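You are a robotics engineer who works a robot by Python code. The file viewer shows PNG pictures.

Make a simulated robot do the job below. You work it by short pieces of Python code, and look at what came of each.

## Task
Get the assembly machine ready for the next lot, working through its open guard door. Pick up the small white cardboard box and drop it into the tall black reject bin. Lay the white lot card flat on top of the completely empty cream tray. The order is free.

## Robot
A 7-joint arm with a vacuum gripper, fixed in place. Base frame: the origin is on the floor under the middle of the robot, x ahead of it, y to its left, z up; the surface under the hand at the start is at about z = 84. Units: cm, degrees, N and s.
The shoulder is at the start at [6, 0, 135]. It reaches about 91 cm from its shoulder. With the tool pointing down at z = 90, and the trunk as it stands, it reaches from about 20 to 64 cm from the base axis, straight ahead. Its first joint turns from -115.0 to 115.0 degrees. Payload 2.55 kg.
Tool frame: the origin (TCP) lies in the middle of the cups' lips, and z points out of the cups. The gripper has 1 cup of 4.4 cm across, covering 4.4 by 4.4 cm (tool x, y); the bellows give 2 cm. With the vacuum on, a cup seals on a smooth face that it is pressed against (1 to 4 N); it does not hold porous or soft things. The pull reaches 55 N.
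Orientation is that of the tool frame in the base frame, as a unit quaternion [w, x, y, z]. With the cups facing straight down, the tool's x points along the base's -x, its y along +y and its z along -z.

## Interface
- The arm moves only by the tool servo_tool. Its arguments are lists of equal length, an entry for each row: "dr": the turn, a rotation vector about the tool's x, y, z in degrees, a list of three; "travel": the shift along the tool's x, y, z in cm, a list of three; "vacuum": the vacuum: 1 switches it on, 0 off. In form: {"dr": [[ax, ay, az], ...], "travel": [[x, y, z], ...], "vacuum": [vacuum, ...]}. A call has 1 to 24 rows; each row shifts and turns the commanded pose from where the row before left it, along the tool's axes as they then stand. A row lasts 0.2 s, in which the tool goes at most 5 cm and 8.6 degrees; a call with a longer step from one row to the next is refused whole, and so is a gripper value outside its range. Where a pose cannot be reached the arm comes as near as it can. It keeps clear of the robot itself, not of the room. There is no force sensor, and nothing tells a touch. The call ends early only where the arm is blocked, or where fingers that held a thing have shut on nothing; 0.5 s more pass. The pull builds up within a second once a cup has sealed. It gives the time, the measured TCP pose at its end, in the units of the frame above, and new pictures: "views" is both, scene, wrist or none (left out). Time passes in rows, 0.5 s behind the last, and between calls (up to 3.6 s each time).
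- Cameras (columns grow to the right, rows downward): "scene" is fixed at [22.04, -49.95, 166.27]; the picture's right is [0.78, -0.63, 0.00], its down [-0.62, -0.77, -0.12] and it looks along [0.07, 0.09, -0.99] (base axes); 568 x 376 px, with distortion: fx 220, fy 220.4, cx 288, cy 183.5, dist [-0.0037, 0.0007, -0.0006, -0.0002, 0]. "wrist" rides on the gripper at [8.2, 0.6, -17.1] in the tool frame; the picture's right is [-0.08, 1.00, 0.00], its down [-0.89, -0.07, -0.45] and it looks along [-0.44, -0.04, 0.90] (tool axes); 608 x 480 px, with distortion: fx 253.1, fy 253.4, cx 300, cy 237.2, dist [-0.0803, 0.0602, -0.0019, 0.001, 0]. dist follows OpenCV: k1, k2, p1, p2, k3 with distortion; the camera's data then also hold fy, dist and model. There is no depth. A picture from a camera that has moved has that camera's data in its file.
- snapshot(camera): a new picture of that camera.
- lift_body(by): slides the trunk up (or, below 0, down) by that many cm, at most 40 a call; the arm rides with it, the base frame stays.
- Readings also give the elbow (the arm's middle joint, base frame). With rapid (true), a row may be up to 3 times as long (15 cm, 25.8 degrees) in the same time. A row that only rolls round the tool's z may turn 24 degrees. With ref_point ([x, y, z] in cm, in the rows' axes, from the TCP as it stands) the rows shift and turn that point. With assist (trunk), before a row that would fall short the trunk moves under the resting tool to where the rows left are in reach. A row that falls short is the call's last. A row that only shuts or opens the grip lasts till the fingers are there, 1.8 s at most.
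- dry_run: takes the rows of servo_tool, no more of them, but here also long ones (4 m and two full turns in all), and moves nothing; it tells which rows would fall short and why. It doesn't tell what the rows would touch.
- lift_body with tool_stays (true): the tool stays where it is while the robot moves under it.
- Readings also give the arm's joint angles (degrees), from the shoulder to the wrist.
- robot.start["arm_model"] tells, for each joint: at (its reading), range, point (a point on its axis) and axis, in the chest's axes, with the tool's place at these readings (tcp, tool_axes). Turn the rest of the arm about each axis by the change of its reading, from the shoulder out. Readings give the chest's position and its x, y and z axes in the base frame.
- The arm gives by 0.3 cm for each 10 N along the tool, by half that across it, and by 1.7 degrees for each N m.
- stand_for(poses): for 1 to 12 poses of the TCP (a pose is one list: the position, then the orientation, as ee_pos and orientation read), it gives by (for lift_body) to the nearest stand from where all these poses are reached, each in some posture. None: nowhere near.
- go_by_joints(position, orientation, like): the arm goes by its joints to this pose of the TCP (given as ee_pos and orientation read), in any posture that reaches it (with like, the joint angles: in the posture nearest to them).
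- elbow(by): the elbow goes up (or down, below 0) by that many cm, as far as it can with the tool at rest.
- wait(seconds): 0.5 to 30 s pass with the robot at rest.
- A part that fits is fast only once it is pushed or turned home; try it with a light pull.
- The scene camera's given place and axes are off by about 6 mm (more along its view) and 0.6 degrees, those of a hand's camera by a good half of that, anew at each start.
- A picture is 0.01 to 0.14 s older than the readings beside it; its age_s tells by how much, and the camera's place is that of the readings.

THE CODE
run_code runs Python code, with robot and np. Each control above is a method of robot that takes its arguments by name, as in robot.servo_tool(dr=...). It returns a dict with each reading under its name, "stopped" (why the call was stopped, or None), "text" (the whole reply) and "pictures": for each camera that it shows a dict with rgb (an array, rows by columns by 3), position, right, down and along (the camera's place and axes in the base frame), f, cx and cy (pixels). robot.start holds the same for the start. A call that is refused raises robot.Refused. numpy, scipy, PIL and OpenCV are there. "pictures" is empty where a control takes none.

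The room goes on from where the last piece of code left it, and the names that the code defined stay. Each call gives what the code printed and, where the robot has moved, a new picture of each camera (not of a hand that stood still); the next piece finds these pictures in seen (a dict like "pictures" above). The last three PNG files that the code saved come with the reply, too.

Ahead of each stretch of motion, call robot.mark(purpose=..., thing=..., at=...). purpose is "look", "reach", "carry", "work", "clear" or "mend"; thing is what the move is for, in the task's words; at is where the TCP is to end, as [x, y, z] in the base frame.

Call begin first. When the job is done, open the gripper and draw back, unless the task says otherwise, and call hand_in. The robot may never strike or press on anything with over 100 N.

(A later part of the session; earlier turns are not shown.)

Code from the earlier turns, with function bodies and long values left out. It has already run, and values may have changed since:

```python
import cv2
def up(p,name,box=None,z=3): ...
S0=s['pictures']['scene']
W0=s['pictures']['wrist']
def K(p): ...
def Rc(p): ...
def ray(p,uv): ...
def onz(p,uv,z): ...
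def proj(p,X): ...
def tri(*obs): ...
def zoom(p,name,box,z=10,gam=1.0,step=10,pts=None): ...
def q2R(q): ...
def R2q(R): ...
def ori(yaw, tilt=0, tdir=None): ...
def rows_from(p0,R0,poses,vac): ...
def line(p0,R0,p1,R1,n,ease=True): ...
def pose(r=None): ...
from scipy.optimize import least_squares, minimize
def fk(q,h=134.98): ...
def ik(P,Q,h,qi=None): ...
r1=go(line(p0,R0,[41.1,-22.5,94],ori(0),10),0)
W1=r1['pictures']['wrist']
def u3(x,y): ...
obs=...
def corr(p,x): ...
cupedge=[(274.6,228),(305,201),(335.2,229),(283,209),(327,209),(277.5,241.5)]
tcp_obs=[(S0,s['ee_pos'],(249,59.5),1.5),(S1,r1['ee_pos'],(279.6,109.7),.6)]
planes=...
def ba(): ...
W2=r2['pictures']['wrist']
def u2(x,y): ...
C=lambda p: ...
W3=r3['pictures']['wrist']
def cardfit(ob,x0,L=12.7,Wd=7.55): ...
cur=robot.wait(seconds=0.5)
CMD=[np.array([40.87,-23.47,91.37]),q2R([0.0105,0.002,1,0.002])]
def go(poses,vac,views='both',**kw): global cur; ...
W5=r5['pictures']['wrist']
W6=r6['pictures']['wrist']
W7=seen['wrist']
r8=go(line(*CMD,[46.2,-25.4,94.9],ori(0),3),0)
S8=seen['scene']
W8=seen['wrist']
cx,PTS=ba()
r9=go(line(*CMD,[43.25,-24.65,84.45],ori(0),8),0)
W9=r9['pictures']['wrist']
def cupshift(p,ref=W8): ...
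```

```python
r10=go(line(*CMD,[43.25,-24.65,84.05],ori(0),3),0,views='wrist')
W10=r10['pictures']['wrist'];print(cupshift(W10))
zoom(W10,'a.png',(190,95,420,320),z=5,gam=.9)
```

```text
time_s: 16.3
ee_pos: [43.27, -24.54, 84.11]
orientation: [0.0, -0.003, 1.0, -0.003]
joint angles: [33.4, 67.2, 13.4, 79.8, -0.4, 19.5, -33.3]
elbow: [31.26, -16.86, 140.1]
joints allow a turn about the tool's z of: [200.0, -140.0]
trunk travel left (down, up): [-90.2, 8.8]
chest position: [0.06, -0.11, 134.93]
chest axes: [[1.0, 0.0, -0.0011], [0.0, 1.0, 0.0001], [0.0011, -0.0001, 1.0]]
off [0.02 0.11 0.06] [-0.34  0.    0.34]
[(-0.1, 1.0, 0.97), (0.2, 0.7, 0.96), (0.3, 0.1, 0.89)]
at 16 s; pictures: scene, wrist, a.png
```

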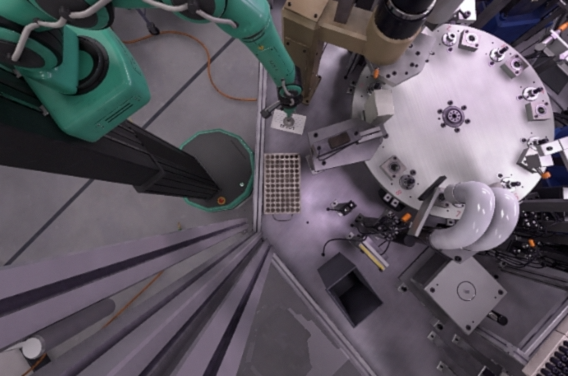

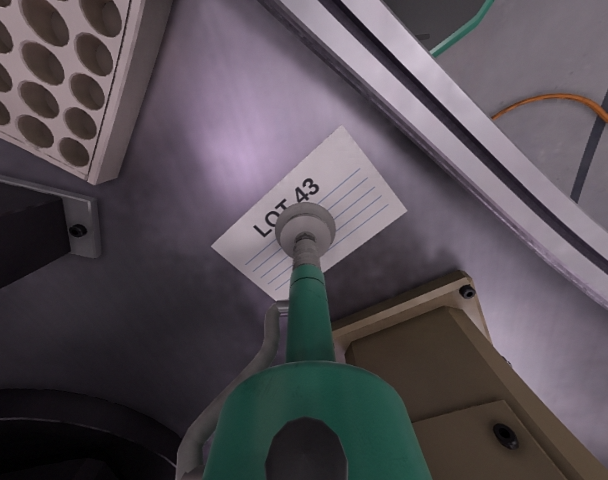

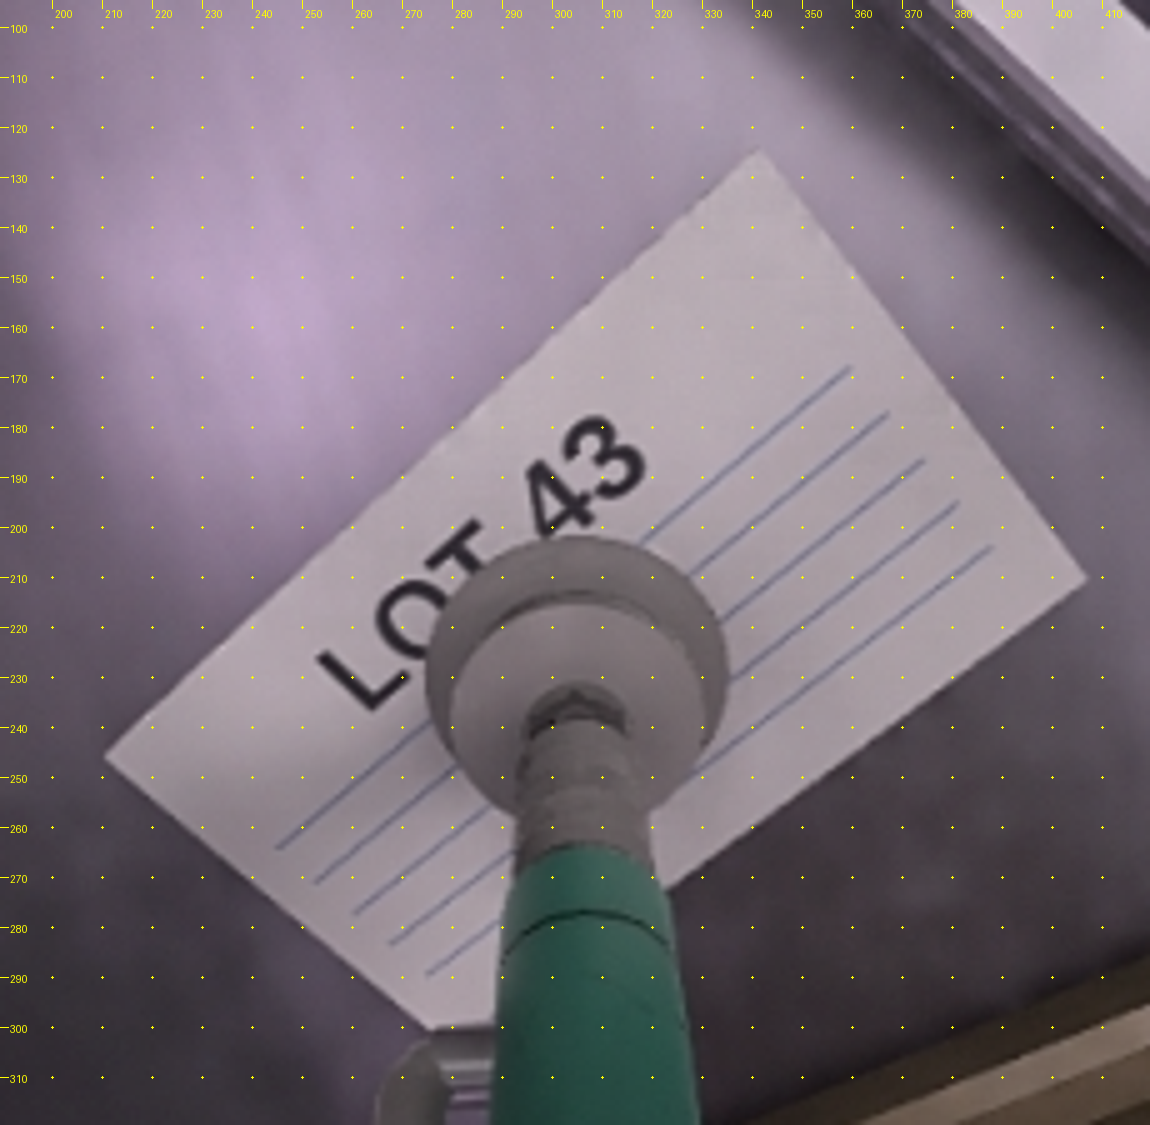

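```python
ps=line(*CMD,[43.25,-24.65,83.9],ori(0),2);ps+=[ps[-1]]*2
r11=go(ps,1,views='wrist')
W11=r11['pictures']['wrist'];print(cupshift(W11))
zoom(W11,'a.png',(190,95,420,320),z=5,gam=.9)
```

```text
time_s: 18.1
ee_pos: [43.24, -24.57, 84.04]
orientation: [-0.001, 0.002, 1.0, -0.002]
joint angles: [33.4, 67.5, 13.3, 79.4, -0.4, 19.7, -32.7]
elbow: [31.41, -16.98, 139.85]
joints allow a turn about the tool's z of: [200.0, -140.0]
trunk travel left (down, up): [-90.2, 8.8]
chest position: [0.07, 0.11, 134.91]
chest axes: [[1.0, 0.0, -0.0003], [0.0, 1.0, -0.0003], [0.0003, 0.0003, 1.0]]
off [-0.01  0.08  0.14] [-0.23  0.11 -0.23]
[(-0.2, 1.3, 0.96), (0.4, 0.9, 0.96), (0.2, 0.1, 0.87)]
at 18 s; pictures: scene, wrist, a.png
```

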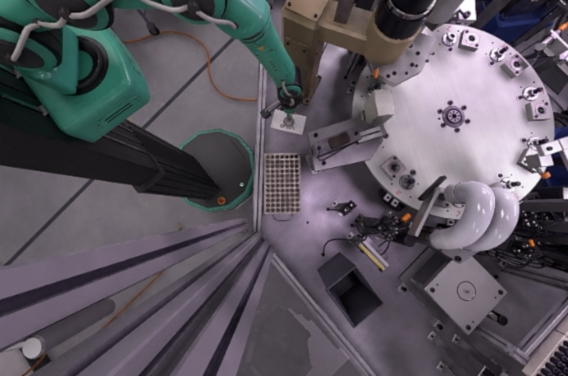

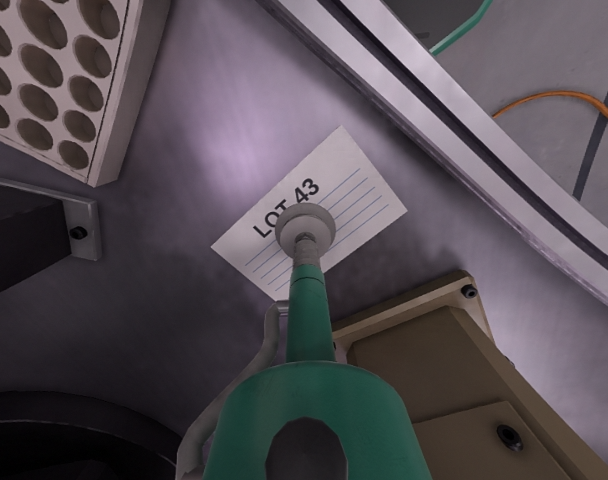

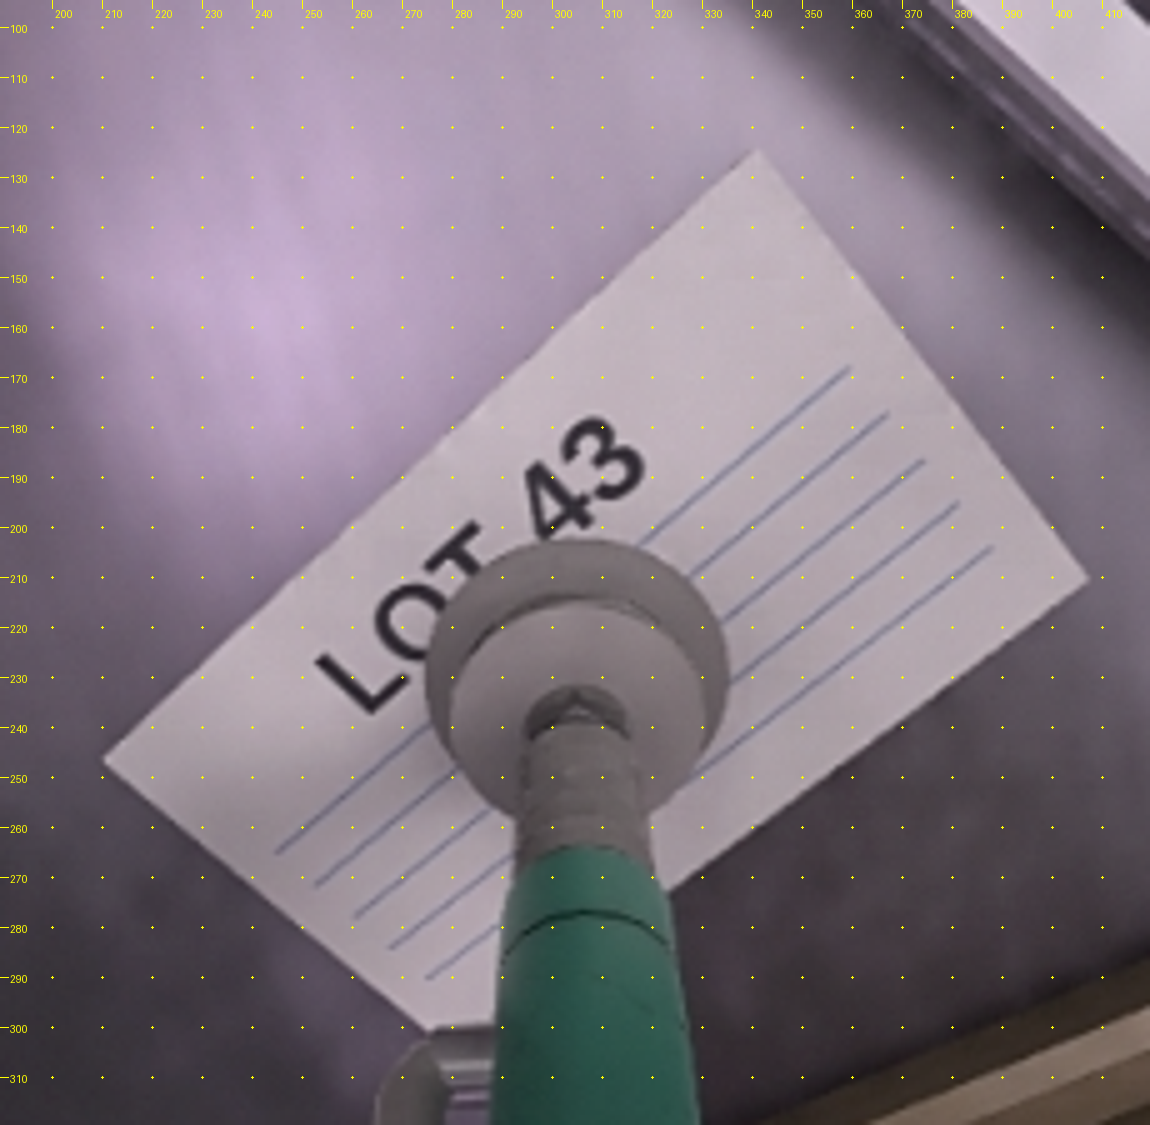

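```python
robot.mark(purpose='carry',thing='white lot card',at=[26.3,-42.2,86.4])
r12=go(line(*CMD,[43.25,-24.65,91.0],ori(0),5),1,views='wrist')
W12=r12['pictures']['wrist'];print(cupshift(W12))
zoom(W12,'a.png',(190,95,420,320),z=5,gam=.9)
```

```text
time_s: 19.6
ee_pos: [43.21, -24.55, 90.98]
orientation: [-0.001, 0.002, 1.0, -0.002]
joint angles: [33.3, 55.7, 13.4, 87.9, -0.4, 23.0, -32.6]
elbow: [30.41, -16.0, 146.06]
joints allow a turn about the tool's z of: [200.0, -140.0]
trunk travel left (down, up): [-90.2, 8.8]
chest position: [0.07, 0.11, 134.9]
chest axes: [[1.0, 0.0, -0.0003], [0.0, 1.0, -0.0003], [0.0003, 0.0003, 1.0]]
off [-0.04  0.1  -0.02] [-0.23  0.11 -0.23]
[(-0.1, 1.4, 0.94), (0.3, 0.9, 0.95), (0.4, 0.0, 0.88)]
at 20 s; pictures: scene, wrist, a.png
```

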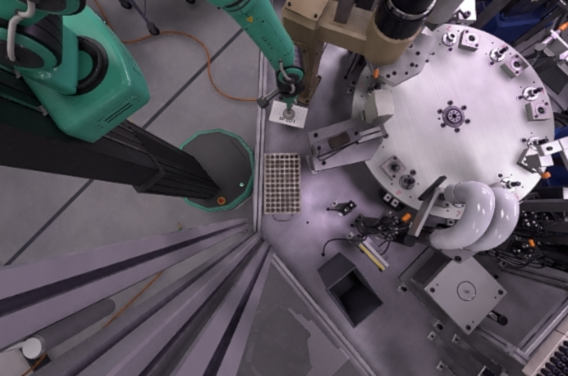

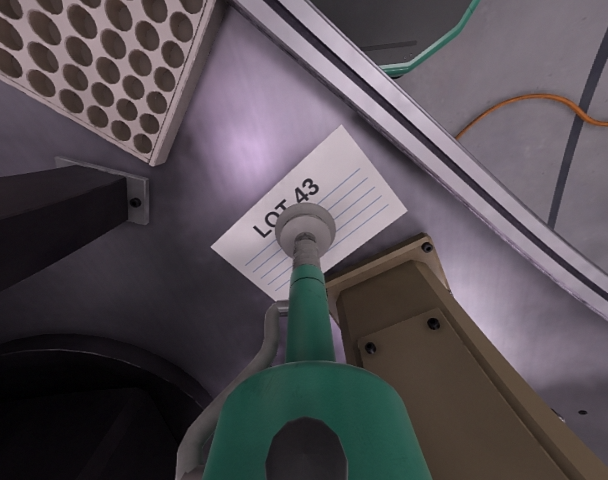

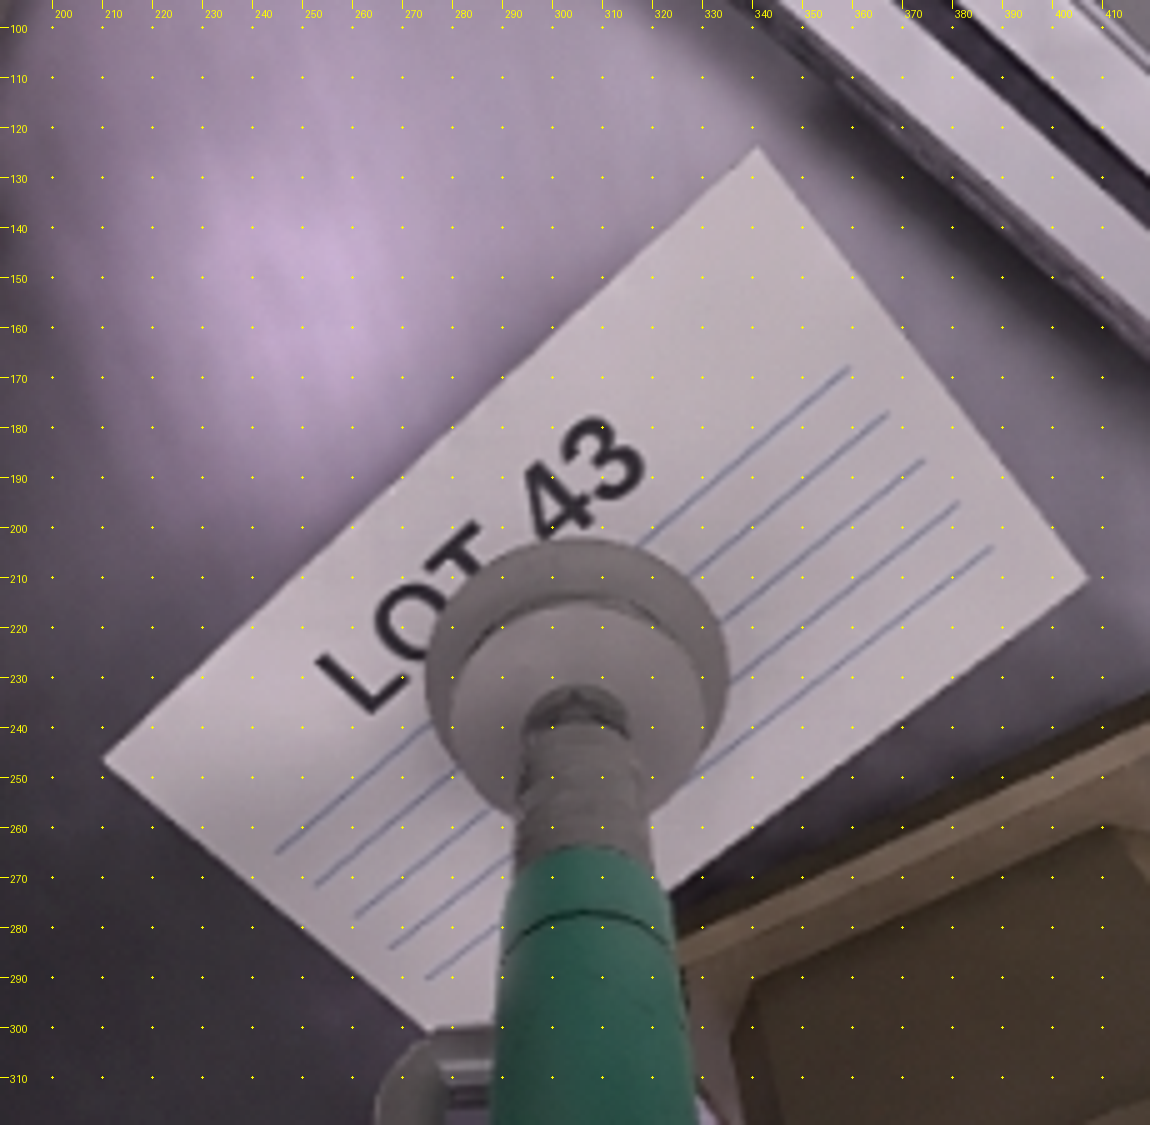

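```python
from math import comb
def bez(P,u):
    P=np.array(P,float);n=len(P)-1
    return sum(comb(n,i)*u**i*(1-u)**(n-i)*P[i] for i in range(n+1))
def eas(n):
    t=np.arange(1,n+1)/n; return np.clip(0.35*t+0.65*(3*t**2-2*t**3),0,1)
P=[CMD[0],[35,-27,93],[27.5,-37,93],[26.3,-42.2,89.0]]
ps=[(bez(P,u),ori(-76*u)) for u in eas(13)]
print(min(np.hypot(p[0]-38.5,p[1]+38.1) for p,_ in ps))
a=rows_from(*CMD,ps,1);print(np.linalg.norm(a['dr'],axis=1).max(),robot.dry_run(**a)['text'])
r13=go(ps,1)
W13=r13['pictures']['wrist'];S13=r13['pictures']['scene']
up(W13,'a.png',z=3)
```

```text
8.650843198990131
7.734911242603544 every row is in reach
time_s: 22.7
ee_pos: [26.2, -42.16, 88.95]
orientation: [0.003, 0.615, 0.789, -0.002]
joint angles: [64.2, 61.4, 13.1, 80.2, -0.5, 25.1, 12.0]
elbow: [18.9, -27.18, 143.6]
joints allow a turn about the tool's z of: [160.0, -180.0]
trunk travel left (down, up): [-90.2, 8.8]
chest position: [0.11, -0.03, 134.97]
chest axes: [[1.0, 0.0, 0.0001], [0.0, 1.0, 0.0003], [-0.0001, -0.0003, 1.0]]
off [-0.1   0.04 -0.05] [-0.39 -0.13  0.13]
at 23 s; pictures: scene, wrist, a.png
```

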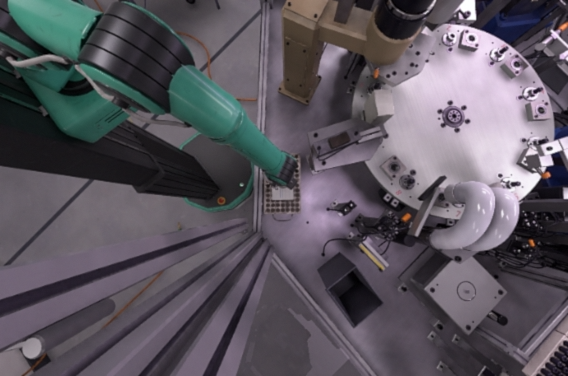

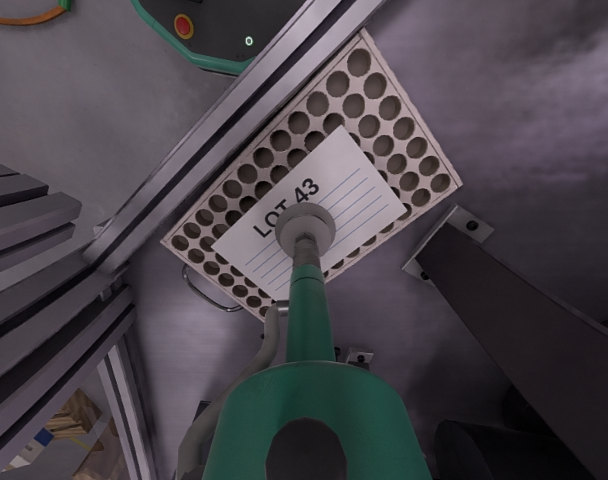

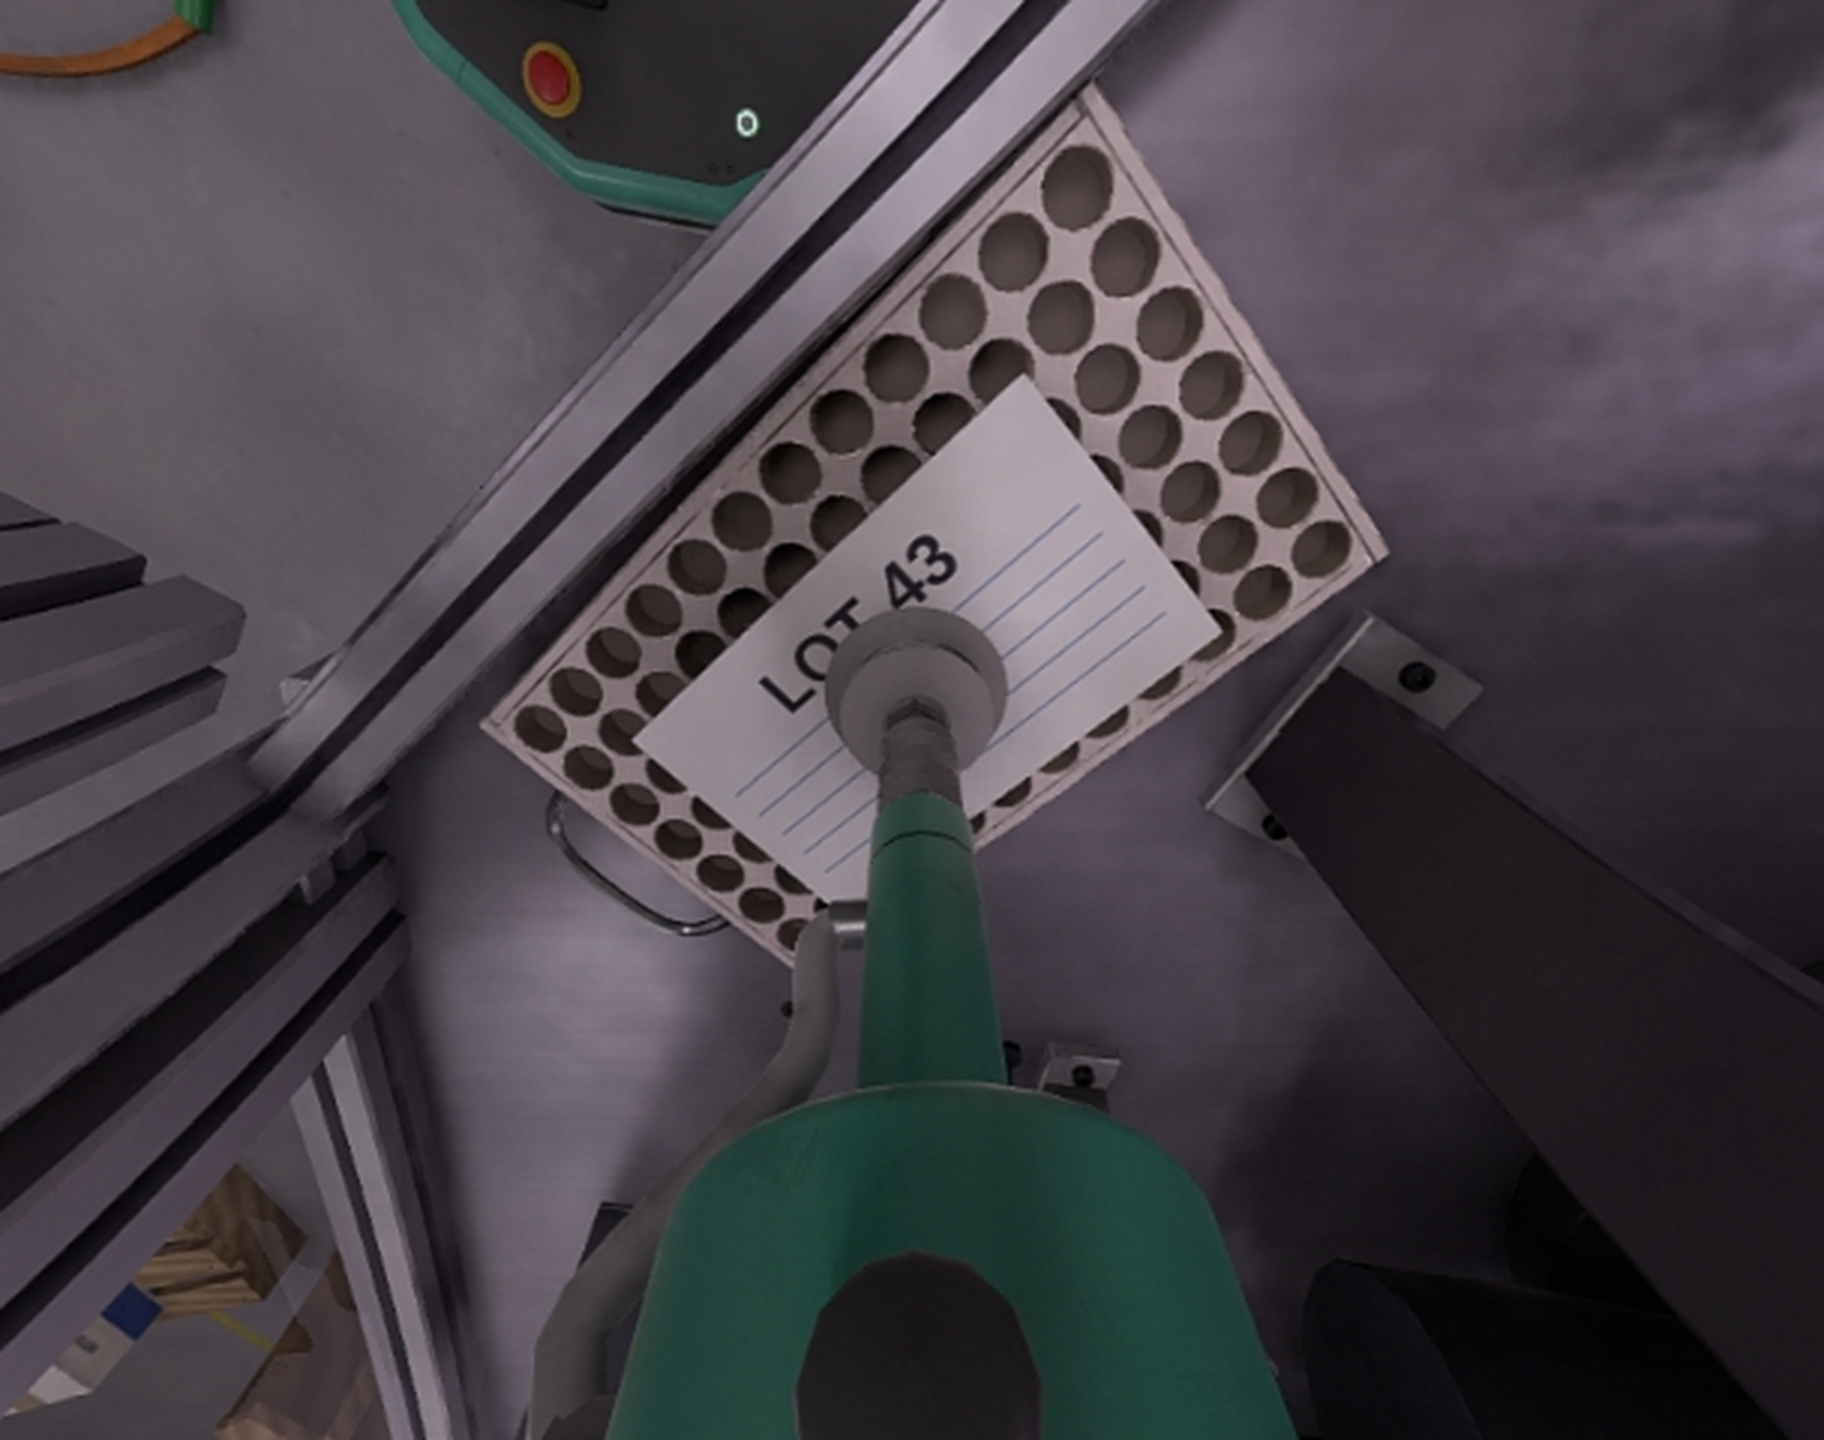

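```python
obs['hole a'].append((W13,u3(1321,549)))
obs['hole d'].append((W13,u3(1077,187)))
obs['hole c'].append((W13,u3(540,728)))
obs['tray c1'].append((W13,u3(1390,554)))
obs['tray c3'].append((W13,u3(479,724)))
obs['foot bolt'].append((W13,u3(1418,678)))
obs['led'].append((W13,u3(746,123)))
obs['tablehole'].append((W13,u3(788,1009)))
obs['k1'].append((W9,(211.7,243.7)));obs['k3'].append((W9,(406,208.8)));obs['k4'].append((W9,(341.3,124.3)))
def ba():
    keys=list(obs); X0=np.array([tri(*obs[k])[0] for k in keys])
    views={id(p):p for v in obs.values() for p,_ in v if p['kind']=='w'};vi={k:i for i,k in enumerate(views)};nv=len(vi);o=12+6*nv
    def f(x):
        X=dict(zip(keys,x[o:].reshape(-1,3)));r=[x[:12]/np.array([.5,.5,.9,.5,.5,.5,.3,.3,.4,.3,.3,.3])];Cc={}
        V=x[12:o].reshape(-1,6);r.append((V/np.array([.1,.1,.1,.2,.2,.2])).ravel())
        def c(p):
            if id(p) not in Cc:
                y=x[:12].copy()
                if id(p) in vi: y[6:]+=V[vi[id(p)]]
                Cc[id(p)]=corr(p,y)
            return Cc[id(p)]
        for k in keys:
            for p,uv in obs[k]: r.append((proj(c(p),X[k])[0]-uv)/.5)
        for p,P,uv,sg in tcp_obs: r.append((proj(c(p),P)[0]-uv)/sg)
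        P=np.array(r1['ee_pos']);w=corr(W1,x[:12])
        r.append([(np.linalg.norm(onz(w,uv,P[2])-P)-2.2)/.08 for uv in cupedge])
        for nme,v in planes.items():
            z=np.array([X[k][2] for k in v]); r.append((z-z.mean())/.08)
            if nme=='table': r.append([(z.mean()-84.2)/.1])
        return np.concatenate(r)
    R=least_squares(f,np.r_[np.zeros(o),X0.ravel()],loss='soft_l1',max_nfev=25)
    cov=np.linalg.inv(R.jac.T@R.jac);sd=np.sqrt(np.diag(cov))
    print('cam',R.x[:12].round(2),'rms',np.sqrt((R.fun**2).mean()).round(2))
    for k,X,e in zip(keys,R.x[o:].reshape(-1,3),sd[o:].reshape(-1,3)): print(k,X.round(2),e.round(2))
    return R.x[:12],dict(zip(keys,R.x[o:].reshape(-1,3)))
cx,PTS=ba()
```

```text
cam [-0.03  0.36 -0.58 -0.44  0.31  0.25 -0.39  0.35  0.42  0.19 -0.18  0.15] rms 0.42
card c1 [ 43.73 -30.21  84.16] [0.11 0.1  0.13]
card c3 [ 38.7  -16.34  84.17] [0.11 0.1  0.13]
card c4 [ 34.05 -22.13  84.17] [0.1  0.09 0.13]
tray c1 [ 38.35 -37.29  86.15] [0.11 0.1  0.18]
hole a [ 36.39 -37.46  86.23] [0.11 0.09 0.18]
hole d [ 27.94 -30.83  86.19] [0.1  0.09 0.18]
hole e [ 29.76 -45.97  86.2 ] [0.14 0.15 0.18]
foot bolt [ 41.63 -40.85  85.11] [0.13 0.12 0.19]
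tan foot bolt [ 48.41 -12.67  86.13] [0.17 0.15 0.28]
tan side bolt2 [ 49.98 -15.65  94.51] [0.14 0.11 0.19]
table hole [80.42 14.73 84.15] [0.37 0.31 0.13]
led [  8.56 -19.97  25.59] [0.31 0.25 1.28]
box near-left(top,-y) [ 54.28 -46.65 113.4 ] [0.22 0.2  0.24]
box near +y [ 57.81 -40.82 113.68] [0.24 0.18 0.25]
box far +y [ 61.77 -43.42 113.33] [0.27 0.21 0.26]
box far -y [ 57.85 -48.99 113.35] [0.24 0.22 0.24]
dial centre [ 77.15 -60.27 104.6 ] [0.38 0.3  0.3 ]
plate bolt1 [ 39.56 -40.11 110.99] [0.15 0.16 0.26]
plate bolt2 [ 36.27 -47.13 111.07] [0.15 0.2  0.25]
slide bolt [ 37.14 -43.67 113.89] [0.14 0.18 0.24]
slide bolt2 [ 46.77 -46.64 113.82] [0.18 0.19 0.23]
brown corner [ 44.55 -44.91 114.98] [0.18 0.19 0.24]
brown corner2 [ 39.92 -43.55 114.83] [0.15 0.17 0.23]
dialhole [ 60.2  -38.32 104.09] [0.27 0.18 0.32]
dialhole2 [ 65.43 -34.82 104.17] [0.32 0.18 0.33]
tablehole [ 24.19 -58.94  84.16] [0.2  0.2  0.12]
cable hole [ 21.41 -71.47  84.31] [0.25 0.34 0.36]
bin corner [ 26.6  -74.53  84.16] [0.25 0.26 0.13]
tray c2 [ 24.41 -54.85  86.31] [0.19 0.27 0.41]
tray c3 [ 13.94 -46.55  86.13] [0.18 0.19 0.26]
tray c4 [ 27.63 -28.98  86.45] [0.14 0.14 0.64]
hole b [ 24.23 -53.02  86.19] [0.18 0.18 0.19]
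hole c [ 15.8  -46.33  86.19] [0.16 0.16 0.19]
tan top bolt b [ 51.81 -13.82 120.62] [0.29 0.17 0.29]
tan side bolt [ 49.93 -15.68 111.52] [0.27 0.16 0.38]
k1 [ 44.   -31.87  84.18] [0.11 0.1  0.13]
k3 [ 42.28 -17.09  84.17] [0.1  0.11 0.13]
k4 [ 36.26 -21.75  84.17] [0.1  0.08 0.13]
tan side bolt3 [ 52.05 -20.17  94.55] [0.22 0.11 0.25]
at 23 s; pictures: none, as the robot has not moved
```

```python
robot.mark(purpose='carry',thing='white lot card',at=[26.15,-41.95,86.25])
ps=line(*CMD,[26.15,-41.95,86.25],ori(-76),5)
r14=go(ps,1,views='wrist')
robot.mark(purpose='clear',thing='white lot card',at=[26.15,-41.95,96])
ps=[ps[-1]]*3+line(*CMD,[26.15,-41.95,87.2],ori(-76),2)
r15=go(ps,0,views='wrist')
W14=r14['pictures']['wrist'];W15=r15['pictures']['wrist']
print(cupshift(W14),cupshift(W15))
up(W14,'a.png',z=2)
```

```text
time_s: 24.2
ee_pos: [26.23, -41.92, 86.28]
orientation: [0.0, 0.615, 0.789, -0.002]
joint angles: [64.2, 65.4, 13.4, 77.1, -0.4, 23.9, 12.0]
elbow: [19.31, -27.15, 141.12]
joints allow a turn about the tool's z of: [160.0, -180.0]
trunk travel left (down, up): [-90.2, 8.8]
chest position: [0.08, -0.02, 134.98]
chest axes: [[1.0, 0.0, 0.0003], [0.0, 1.0, 0.0002], [-0.0003, -0.0002, 1.0]]
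off [0.08 0.03 0.03] [-0.18  0.14  0.13]
time_s: 26.5
ee_pos: [26.15, -42.03, 87.09]
orientation: [0.0, 0.615, 0.789, 0.003]
joint angles: [64.5, 63.9, 13.5, 78.2, 0.8, 24.4, 10.6]
elbow: [18.91, -27.19, 141.52]
joints allow a turn about the tool's z of: [160.0, -180.0]
trunk travel left (down, up): [-90.2, 8.8]
chest position: [-0.02, -0.06, 134.92]
chest axes: [[1.0, 0.0, -0.0002], [0.0, 1.0, 0.0009], [0.0002, -0.0009, 1.0]]
off [ 0.   -0.08 -0.11] [ 0.27 -0.21  0.13]
[(0.0, 1.2, 0.88), (0.0, 0.6, 0.71), (8.0, 6.0, 0.53)] [(0.1, 0.0, 0.92), (0.2, -0.3, 0.79), (5.6, 8.0, 0.52)]
at 27 s; pictures: scene, wrist, a.png
```

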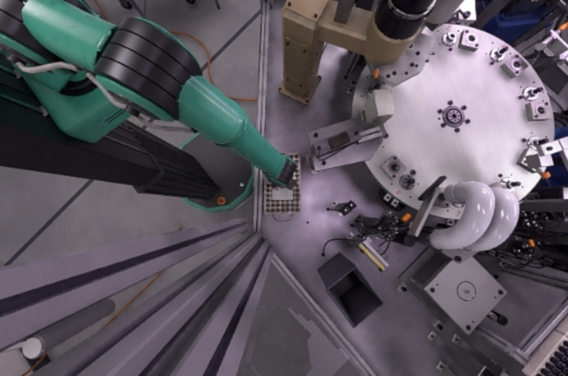

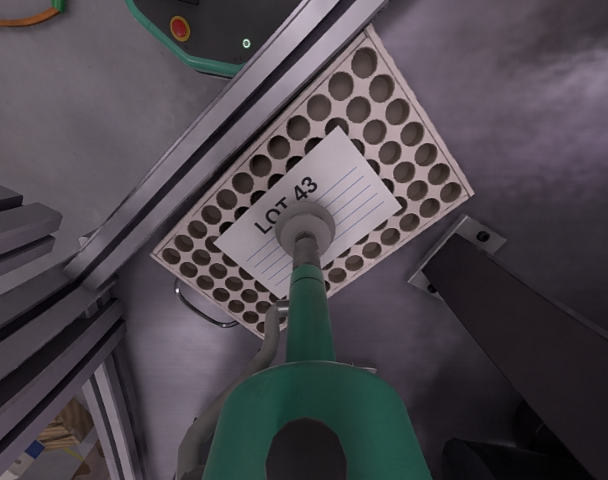

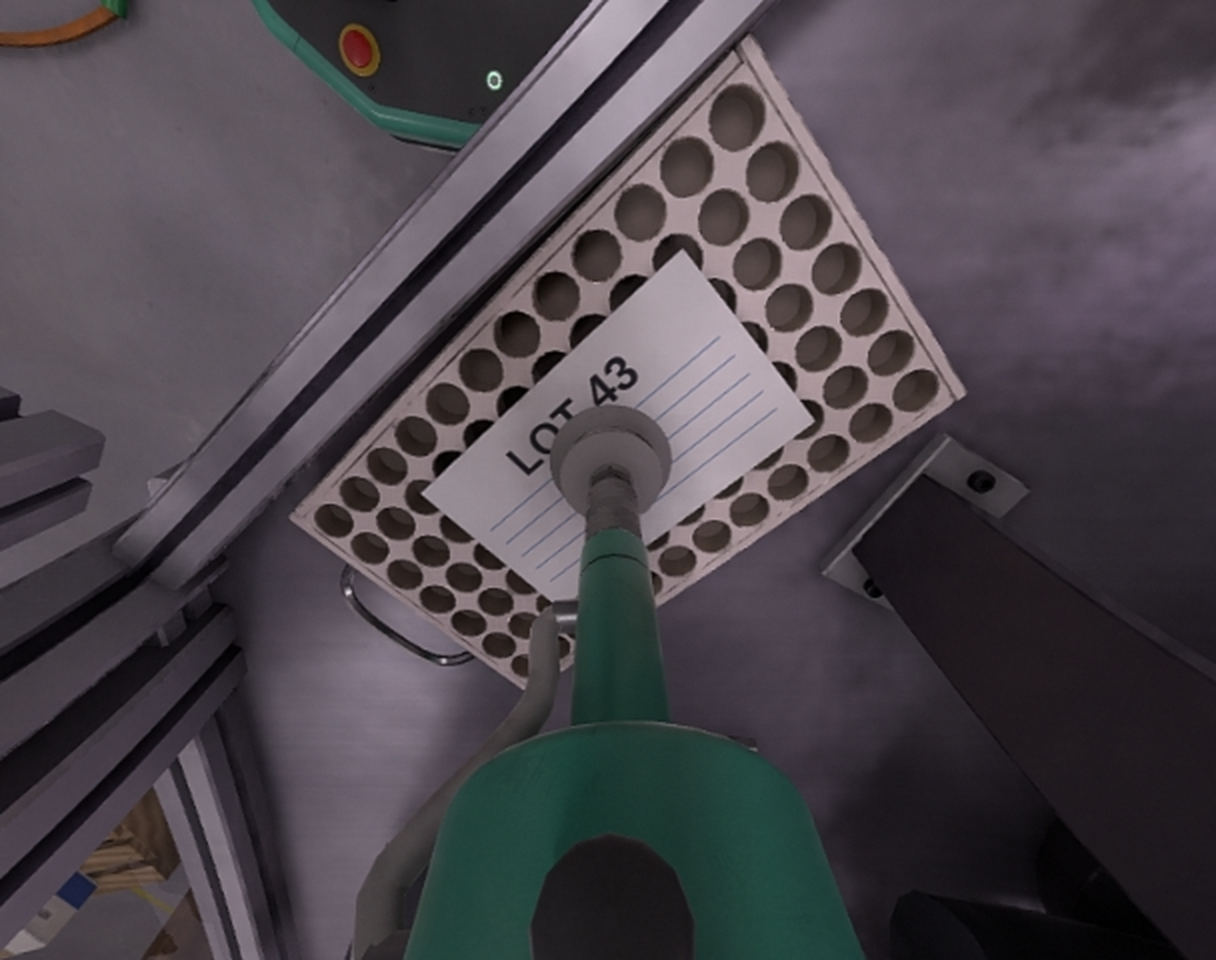

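```python
print('post feet',[onz(C(W13),u3(*uv),84.1).round(1) for uv in [(410,950),(392,858),(385,790)]])
print('post feet scene',[onz(C(S0),uv,84.1).round(1) for uv in [(273.5,246),(266,238),(262,231)]])
print('sill end',[onz(C(W13),u3(*uv),88).round(1) for uv in [(250,765),(325,820)]])
def vline(p,uv1,uv2):
    # horizontal direction of the plane through a vertical edge
    o,d=ray(p,uv1);_,d2=ray(p,uv2);return o[:2].round(1),np.degrees(np.arctan2(d[1],d[0])).round(1),np.degrees(np.arctan2(d2[1],d2[0])).round(1)
print('edges',vline(C(S0),(236,375),(262,290)),vline(C(S0),(0,267),(160,234)),vline(C(W13),u3(0,1265),u3(300,1075)))
for z in (117,120,125,130,135):
    print(z,'tan bottom',[onz(C(S0),uv,z).round(1)[:2] for uv in [(364,50),(380,64.5),(399,54)]],'black ring',[onz(C(S0),uv,z).round(1)[:2] for uv in [(374,20),(397,38.5),(420,27)]])
BOX=np.mean([PTS[k] for k in PTS if k.startswith('box')],0);print(BOX)
def radial(p): return np.degrees(np.arctan2(p[1],p[0]-5.97))
def camat(P,Q):
    R0_=q2R(r13['orientation']);D=(Q*R0_.inv());c=C(W13);o=dict(c)
    o['position']=np.array(P)+D.apply(c['position']-np.array(r13['ee_pos']))
    for k in('right','down','along'):o[k]=D.apply(c[k])
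    return o
nn=np.array([.7826,-.6225,0])
def report(ps,h,q=None,every=1):
    q=np.array(cur['joint angles']) if q is None else q
    for i,(P,Q) in enumerate(ps):
        q,e=ik(P,Q,h,q);pts=fk(q,h)[2]
        seg=np.r_[np.linspace(pts[2],pts[3],10),np.linspace(pts[3],pts[4],10),np.linspace(pts[4],pts[5],20)]
        m=seg@nn>33; top=seg[m,2].max() if m.any() else 0
        c=camat(P,Q)
        if i%every==0 or i==len(ps)-1: print(i,np.round(P,1),q.round(0),round(e,2),'wr',pts[5].round(0),'cam',c['position'].round(0),'top',round(top),proj(c,[BOX,[21.3,-80.5,103]]).round(0).tolist())
    return q
P=[[26.15,-41.95,96],[26.2,-41.5,119],[33,-38,124],[48,-41,122],[56.9,-44.1,118.5]]
ps=[]
for u in np.linspace(0,1,21):
    p=bez(P,u);ps.append((p,ori(-76+86*u,np.interp(u,[0,.5,1],[0,20,17]),radial(p))))
report(ps,143.7)
```

```text
post feet [array([  8.9, -58.6,  84.1]), array([  8.8, -54.1,  84.1]), array([  9. , -51.1,  84.1])]
post feet scene [array([  9.2, -57.9,  84.1]), array([  8.8, -53.9,  84.1]), array([  9.3, -51. ,  84.1])]
sill end [array([  8.1, -47.8,  88. ]), array([  9.9, -49.4,  88. ])]
edges (array([ 21.7, -50.3]), np.float64(-146.1), np.float64(-146.0)) (array([ 21.7, -50.3]), np.float64(152.6), np.float64(152.5)) (array([ 24.5, -34.4]), np.float64(-127.4), np.float64(-123.3))
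117 tan bottom [array([ 60.5, -32.4]), array([ 61.1, -37.7]), array([ 66.5, -38.5])] black ring [array([ 67.8, -27.9]), array([ 68.9, -35.2]), array([ 75.5, -36.5])]
120 tan bottom [array([ 58.2, -33.4]), array([ 58.7, -38.4]), array([ 63.9, -39.2])] black ring [array([ 65. , -29.2]), array([ 66.1, -36.1]), array([ 72.3, -37.3])]
125 tan bottom [array([ 54.3, -35.2]), array([ 54.8, -39.7]), array([ 59.4, -40.4])] black ring [array([ 60.4, -31.5]), array([ 61.4, -37.6]), array([ 66.9, -38.7])]
130 tan bottom [array([ 50.4, -37. ]), array([ 50.8, -40.9]), array([ 54.9, -41.6])] black ring [array([ 55.8, -33.7]), array([ 56.6, -39.1]), array([ 61.5, -40.1])]
135 tan bottom [array([ 46.5, -38.8]), array([ 46.9, -42.2]), array([ 50.4, -42.8])] black ring [array([ 51.2, -36. ]), array([ 51.9, -40.6]), array([ 56.1, -41.5])]
[ 57.92655707 -44.96903305 113.44270064]
0 [ 26.2 -42.   96. ] [64. 72. -4. 89. -0. 23. 12.] 0.0 wr [ 26. -42. 123.] cam [ 25. -34. 113.] top 150 [[60559.0, 28447.0], [205.0, 564.0]]
1 [ 26.3 -41.8 100.3] [64. 64. -4. 96. -0. 22.  8.] 0.0 wr [ 26. -41. 128.] cam [ 24. -34. 117.] top 153 [[2940.0, 1530.0], [200.0, 482.0]]
2 [ 26.6 -41.6 104.2] [ 64.  58.  -4. 102.  -0.  21.   4.] 0.0 wr [ 26. -40. 131.] cam [ 23. -33. 120.] top 155 [[960.0, 579.0], [191.0, 432.0]]
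3 [ 27.1 -41.4 107.5] [ 63.  52.  -4. 106.  -0.  20.   0.] 0.0 wr [ 26. -39. 135.] cam [ 23. -33. 124.] top 156 [[657.0, 434.0], [181.0, 395.0]]
4 [ 27.8 -41.1 110.4] [ 62.  47.  -4. 109.  -0.  20.  -3.] 0.0 wr [ 26. -38. 137.] cam [ 23. -32. 126.] top 157 [[555.0, 388.0], [169.0, 364.0]]
5 [ 28.8 -40.9 112.9] [ 61.  42.  -4. 112.  -0.  20.  -6.] 0.0 wr [ 26. -37. 140.] cam [ 23. -32. 128.] top 158 [[501.0, 364.0], [157.0, 336.0]]
6 [ 29.9 -40.7 115. ] [ 60.  39.  -4. 113.  -0.  20.  -9.] 0.0 wr [ 27. -36. 142.] cam [ 23. -32. 130.] top 159 [[464.0, 348.0], [143.0, 310.0]]
7 [ 31.2 -40.5 116.8] [ 58.  36.  -4. 114.  -0.  19. -12.] 0.0 wr [ 28. -35. 143.] cam [ 24. -31. 131.] top 159 [[435.0, 335.0], [129.0, 285.0]]
8 [ 32.7 -40.3 118.2] [ 56.  34.  -4. 115.  -0.  19. -15.] 0.0 wr [ 29. -34. 144.] cam [ 25. -31. 132.] top 160 [[412.0, 324.0], [115.0, 259.0]]
9 [ 34.3 -40.3 119.3] [ 55.  33.  -4. 115.  -0.  18. -17.] 0.0 wr [ 29. -33. 145.] cam [ 25. -31. 133.] top 161 [[392.0, 312.0], [98.0, 232.0]]
10 [ 36.1 -40.3 120.2] [ 53.  33.  -4. 115.  -0.  17. -20.] 0.0 wr [ 31. -33. 146.] cam [ 27. -31. 133.] top 161 [[375.0, 302.0], [80.0, 203.0]]
11 [ 38.  -40.3 120.7] [ 51.  34.  -4. 111.  -0.  20. -23.] 0.0 wr [ 32. -33. 146.] cam [ 28. -32. 134.] top 162 [[359.0, 295.0], [57.0, 177.0]]
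12 [ 40.1 -40.5 121.1] [ 50.  35.  -4. 107.  -0.  22. -25.] 0.0 wr [ 34. -34. 147.] cam [ 30. -33. 135.] top 163 [[345.0, 288.0], [29.0, 145.0]]
13 [ 42.2 -40.7 121.3] [ 48.  37.  -4. 103.  -0.  25. -28.] 0.0 wr [ 36. -34. 147.] cam [ 31. -34. 135.] top 163 [[333.0, 281.0], [-8.0, 102.0]]
14 [ 44.3 -41.  121.3] [ 47.  40.  -4.  98.  -0.  27. -31.] 0.0 wr [ 38. -35. 147.] cam [ 33. -35. 135.] top 163 [[322.0, 272.0], [-63.0, 42.0]]
15 [ 46.5 -41.4 121.1] [ 46.  43.  -4.  93.  -0.  30. -34.] 0.0 wr [ 40. -35. 147.] cam [ 35. -36. 135.] top 163 [[313.0, 263.0], [-153.0, -56.0]]
16 [ 48.7 -41.8 120.8] [ 44.  46.  -4.  87.  -0.  33. -37.] 0.0 wr [ 43. -36. 147.] cam [ 37. -37. 135.] top 162 [[306.0, 253.0], [-325.0, -243.0]]
17 [ 50.9 -42.3 120.3] [ 43.  50.  -4.  80.  -0.  36. -40.] 0.0 wr [ 45. -37. 146.] cam [ 40. -38. 135.] top 161 [[302.0, 242.0], [-689.0, -658.0]]
18 [ 53.  -42.9 119.8] [ 42.  54.  -4.  73.  -0.  39. -44.] 0.0 wr [ 47. -37. 146.] cam [ 42. -40. 134.] top 160 [[300.0, 230.0], [-1535.0, -1721.0]]
19 [ 55.  -43.5 119.2] [ 42.  59.  -4.  65.  -0.  43. -47.] 0.0 wr [ 49. -38. 145.] cam [ 44. -41. 134.] top 158 [[302.0, 218.0], [-3691.0, -4805.0]]
20 [ 56.9 -44.1 118.5] [ 41.  64.  -4.  56.  -0.  47. -51.] 0.0 wr [ 51. -39. 145.] cam [ 46. -42. 133.] top 155 [[307.0, 206.0], [-9711.0, -14880.0]]
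at 27 s; pictures: none, as the robot has not moved
```

```python
robot.mark(purpose='clear',thing='white lot card',at=[26.15,-41.95,96])
cur=robot.lift_body(by=8.8);print(cur['text'])
CMD[0]=CMD[0]+np.array([0,0,8.8]);print(np.array(cur['ee_pos'])-CMD[0])
robot.mark(purpose='reach',thing='small white cardboard box',at=[57.9,-45,113.4])
PA=[CMD[0].copy(),[26.2,-41.5,119],[33,-38,124],[48,-41,122],[56.9,-44.1,118.5]]
def pa(u):
    p=bez(PA,u);return p,ori(-76+86*u,np.interp(u,[0,.5,1],[0,20,17]),radial(p))
ps=[pa(.3*u) for u in eas(8)]
a=rows_from(*CMD,ps,0);d=robot.dry_run(**a);print(d['text'])
if 'every row' in d['text']:
    r16=go(ps,0);W16=r16['pictures']['wrist'];S16=r16['pictures']['scene']
    zoom(W16,'a.png',(0,0,608,480),z=3,gam=.75,step=20)
```

```text
time_s: 28.2
ee_pos: [26.17, -41.85, 95.83]
orientation: [0.0, 0.615, 0.789, 0.003]
joint angles: [64.4, 64.2, 12.3, 79.3, 0.8, 24.3, 10.7]
elbow: [19.13, -27.52, 150.82]
trunk travel left (down, up): [-99.0, 0.0]
chest position: [0.03, -0.14, 143.61]
chest axes: [[1.0, 0.0, -0.0003], [0.0, 1.0, 0.001], [0.0003, -0.001, 1.0]]
[ 0.02  0.1  -0.17]
every row is in reach
time_s: 30.4
ee_pos: [29.63, -40.59, 115.11]
orientation: [0.089, 0.421, 0.901, -0.058]
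joint angles: [59.7, 29.8, 12.9, 104.2, 0.7, 21.0, -10.3]
elbow: [16.82, -18.14, 166.19]
joints allow a turn about the tool's z of: [180.0, -160.0]
trunk travel left (down, up): [-99.0, 0.0]
chest position: [-0.16, -0.09, 143.57]
chest axes: [[1.0, -0.0001, 0.0013], [0.0001, 1.0, -0.0001], [-0.0013, 0.0001, 1.0]]
off [-0.25  0.08  0.09] [-0.03 -0.33  0.14]
at 30 s; pictures: scene, wrist, a.png
```

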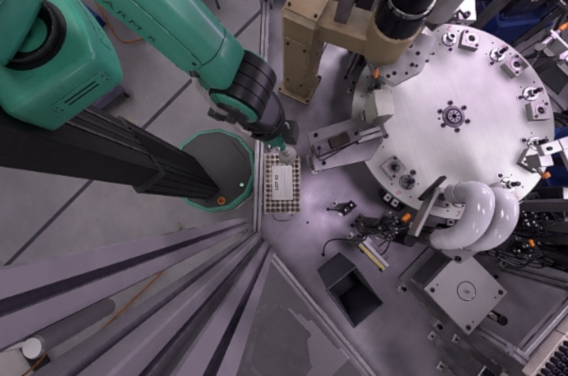

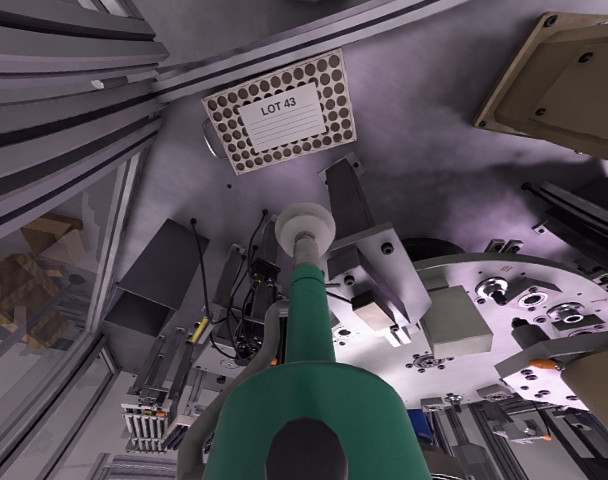

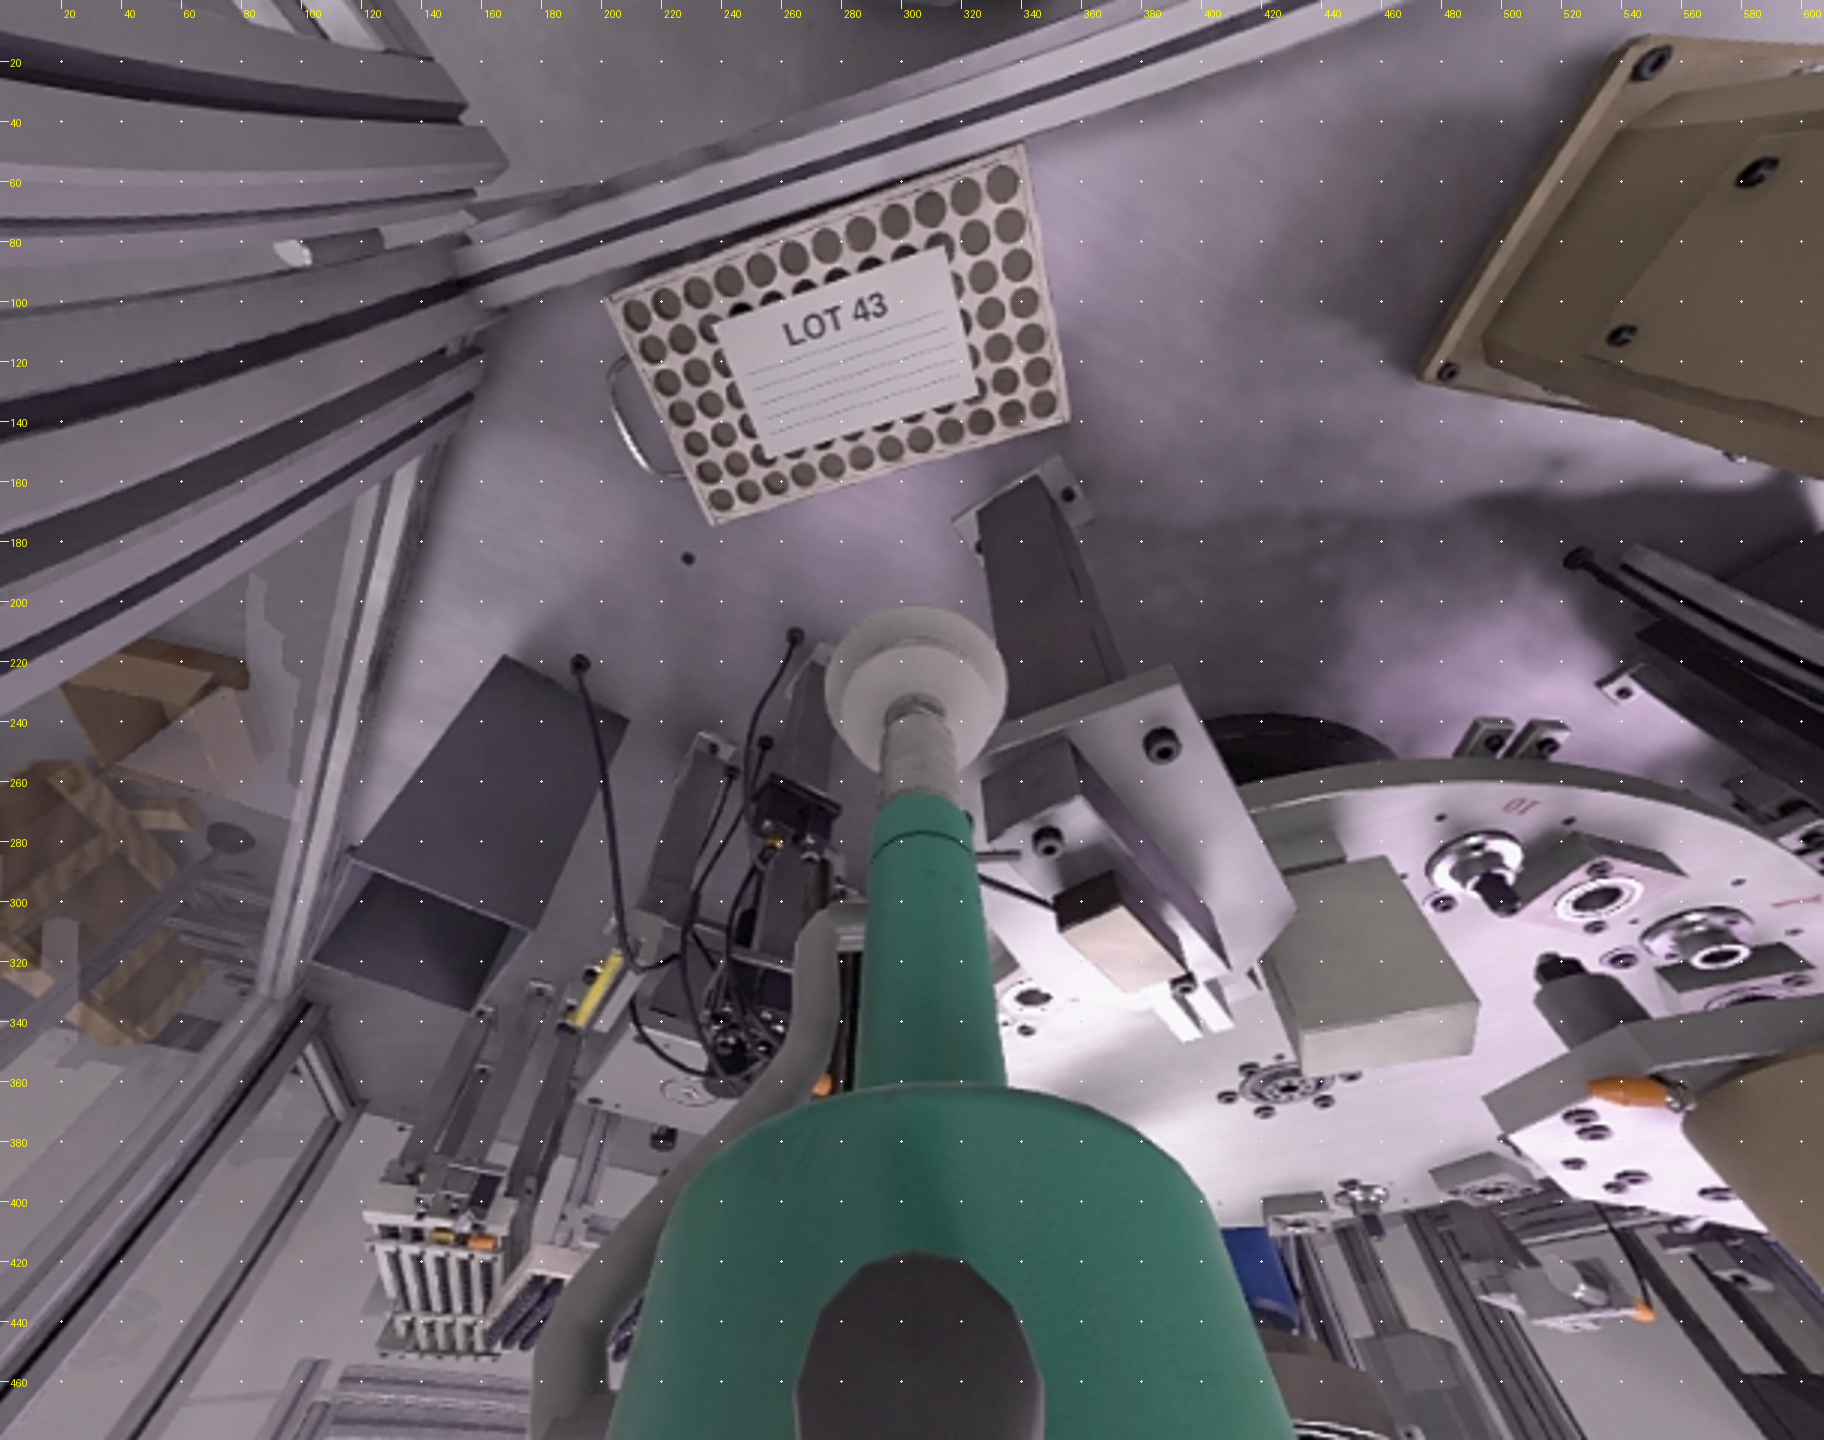

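```python
zoom(W16,'a.png',(395,255,608,440),z=7,gam=.9)
zoom(W16,'b.png',(85,200,260,360),z=8,gam=.6)
zoom(S16,'c.png',(340,0,470,130),z=10,gam=1.2)
```

```text
at 30 s; pictures: a.png, b.png, c.png
```

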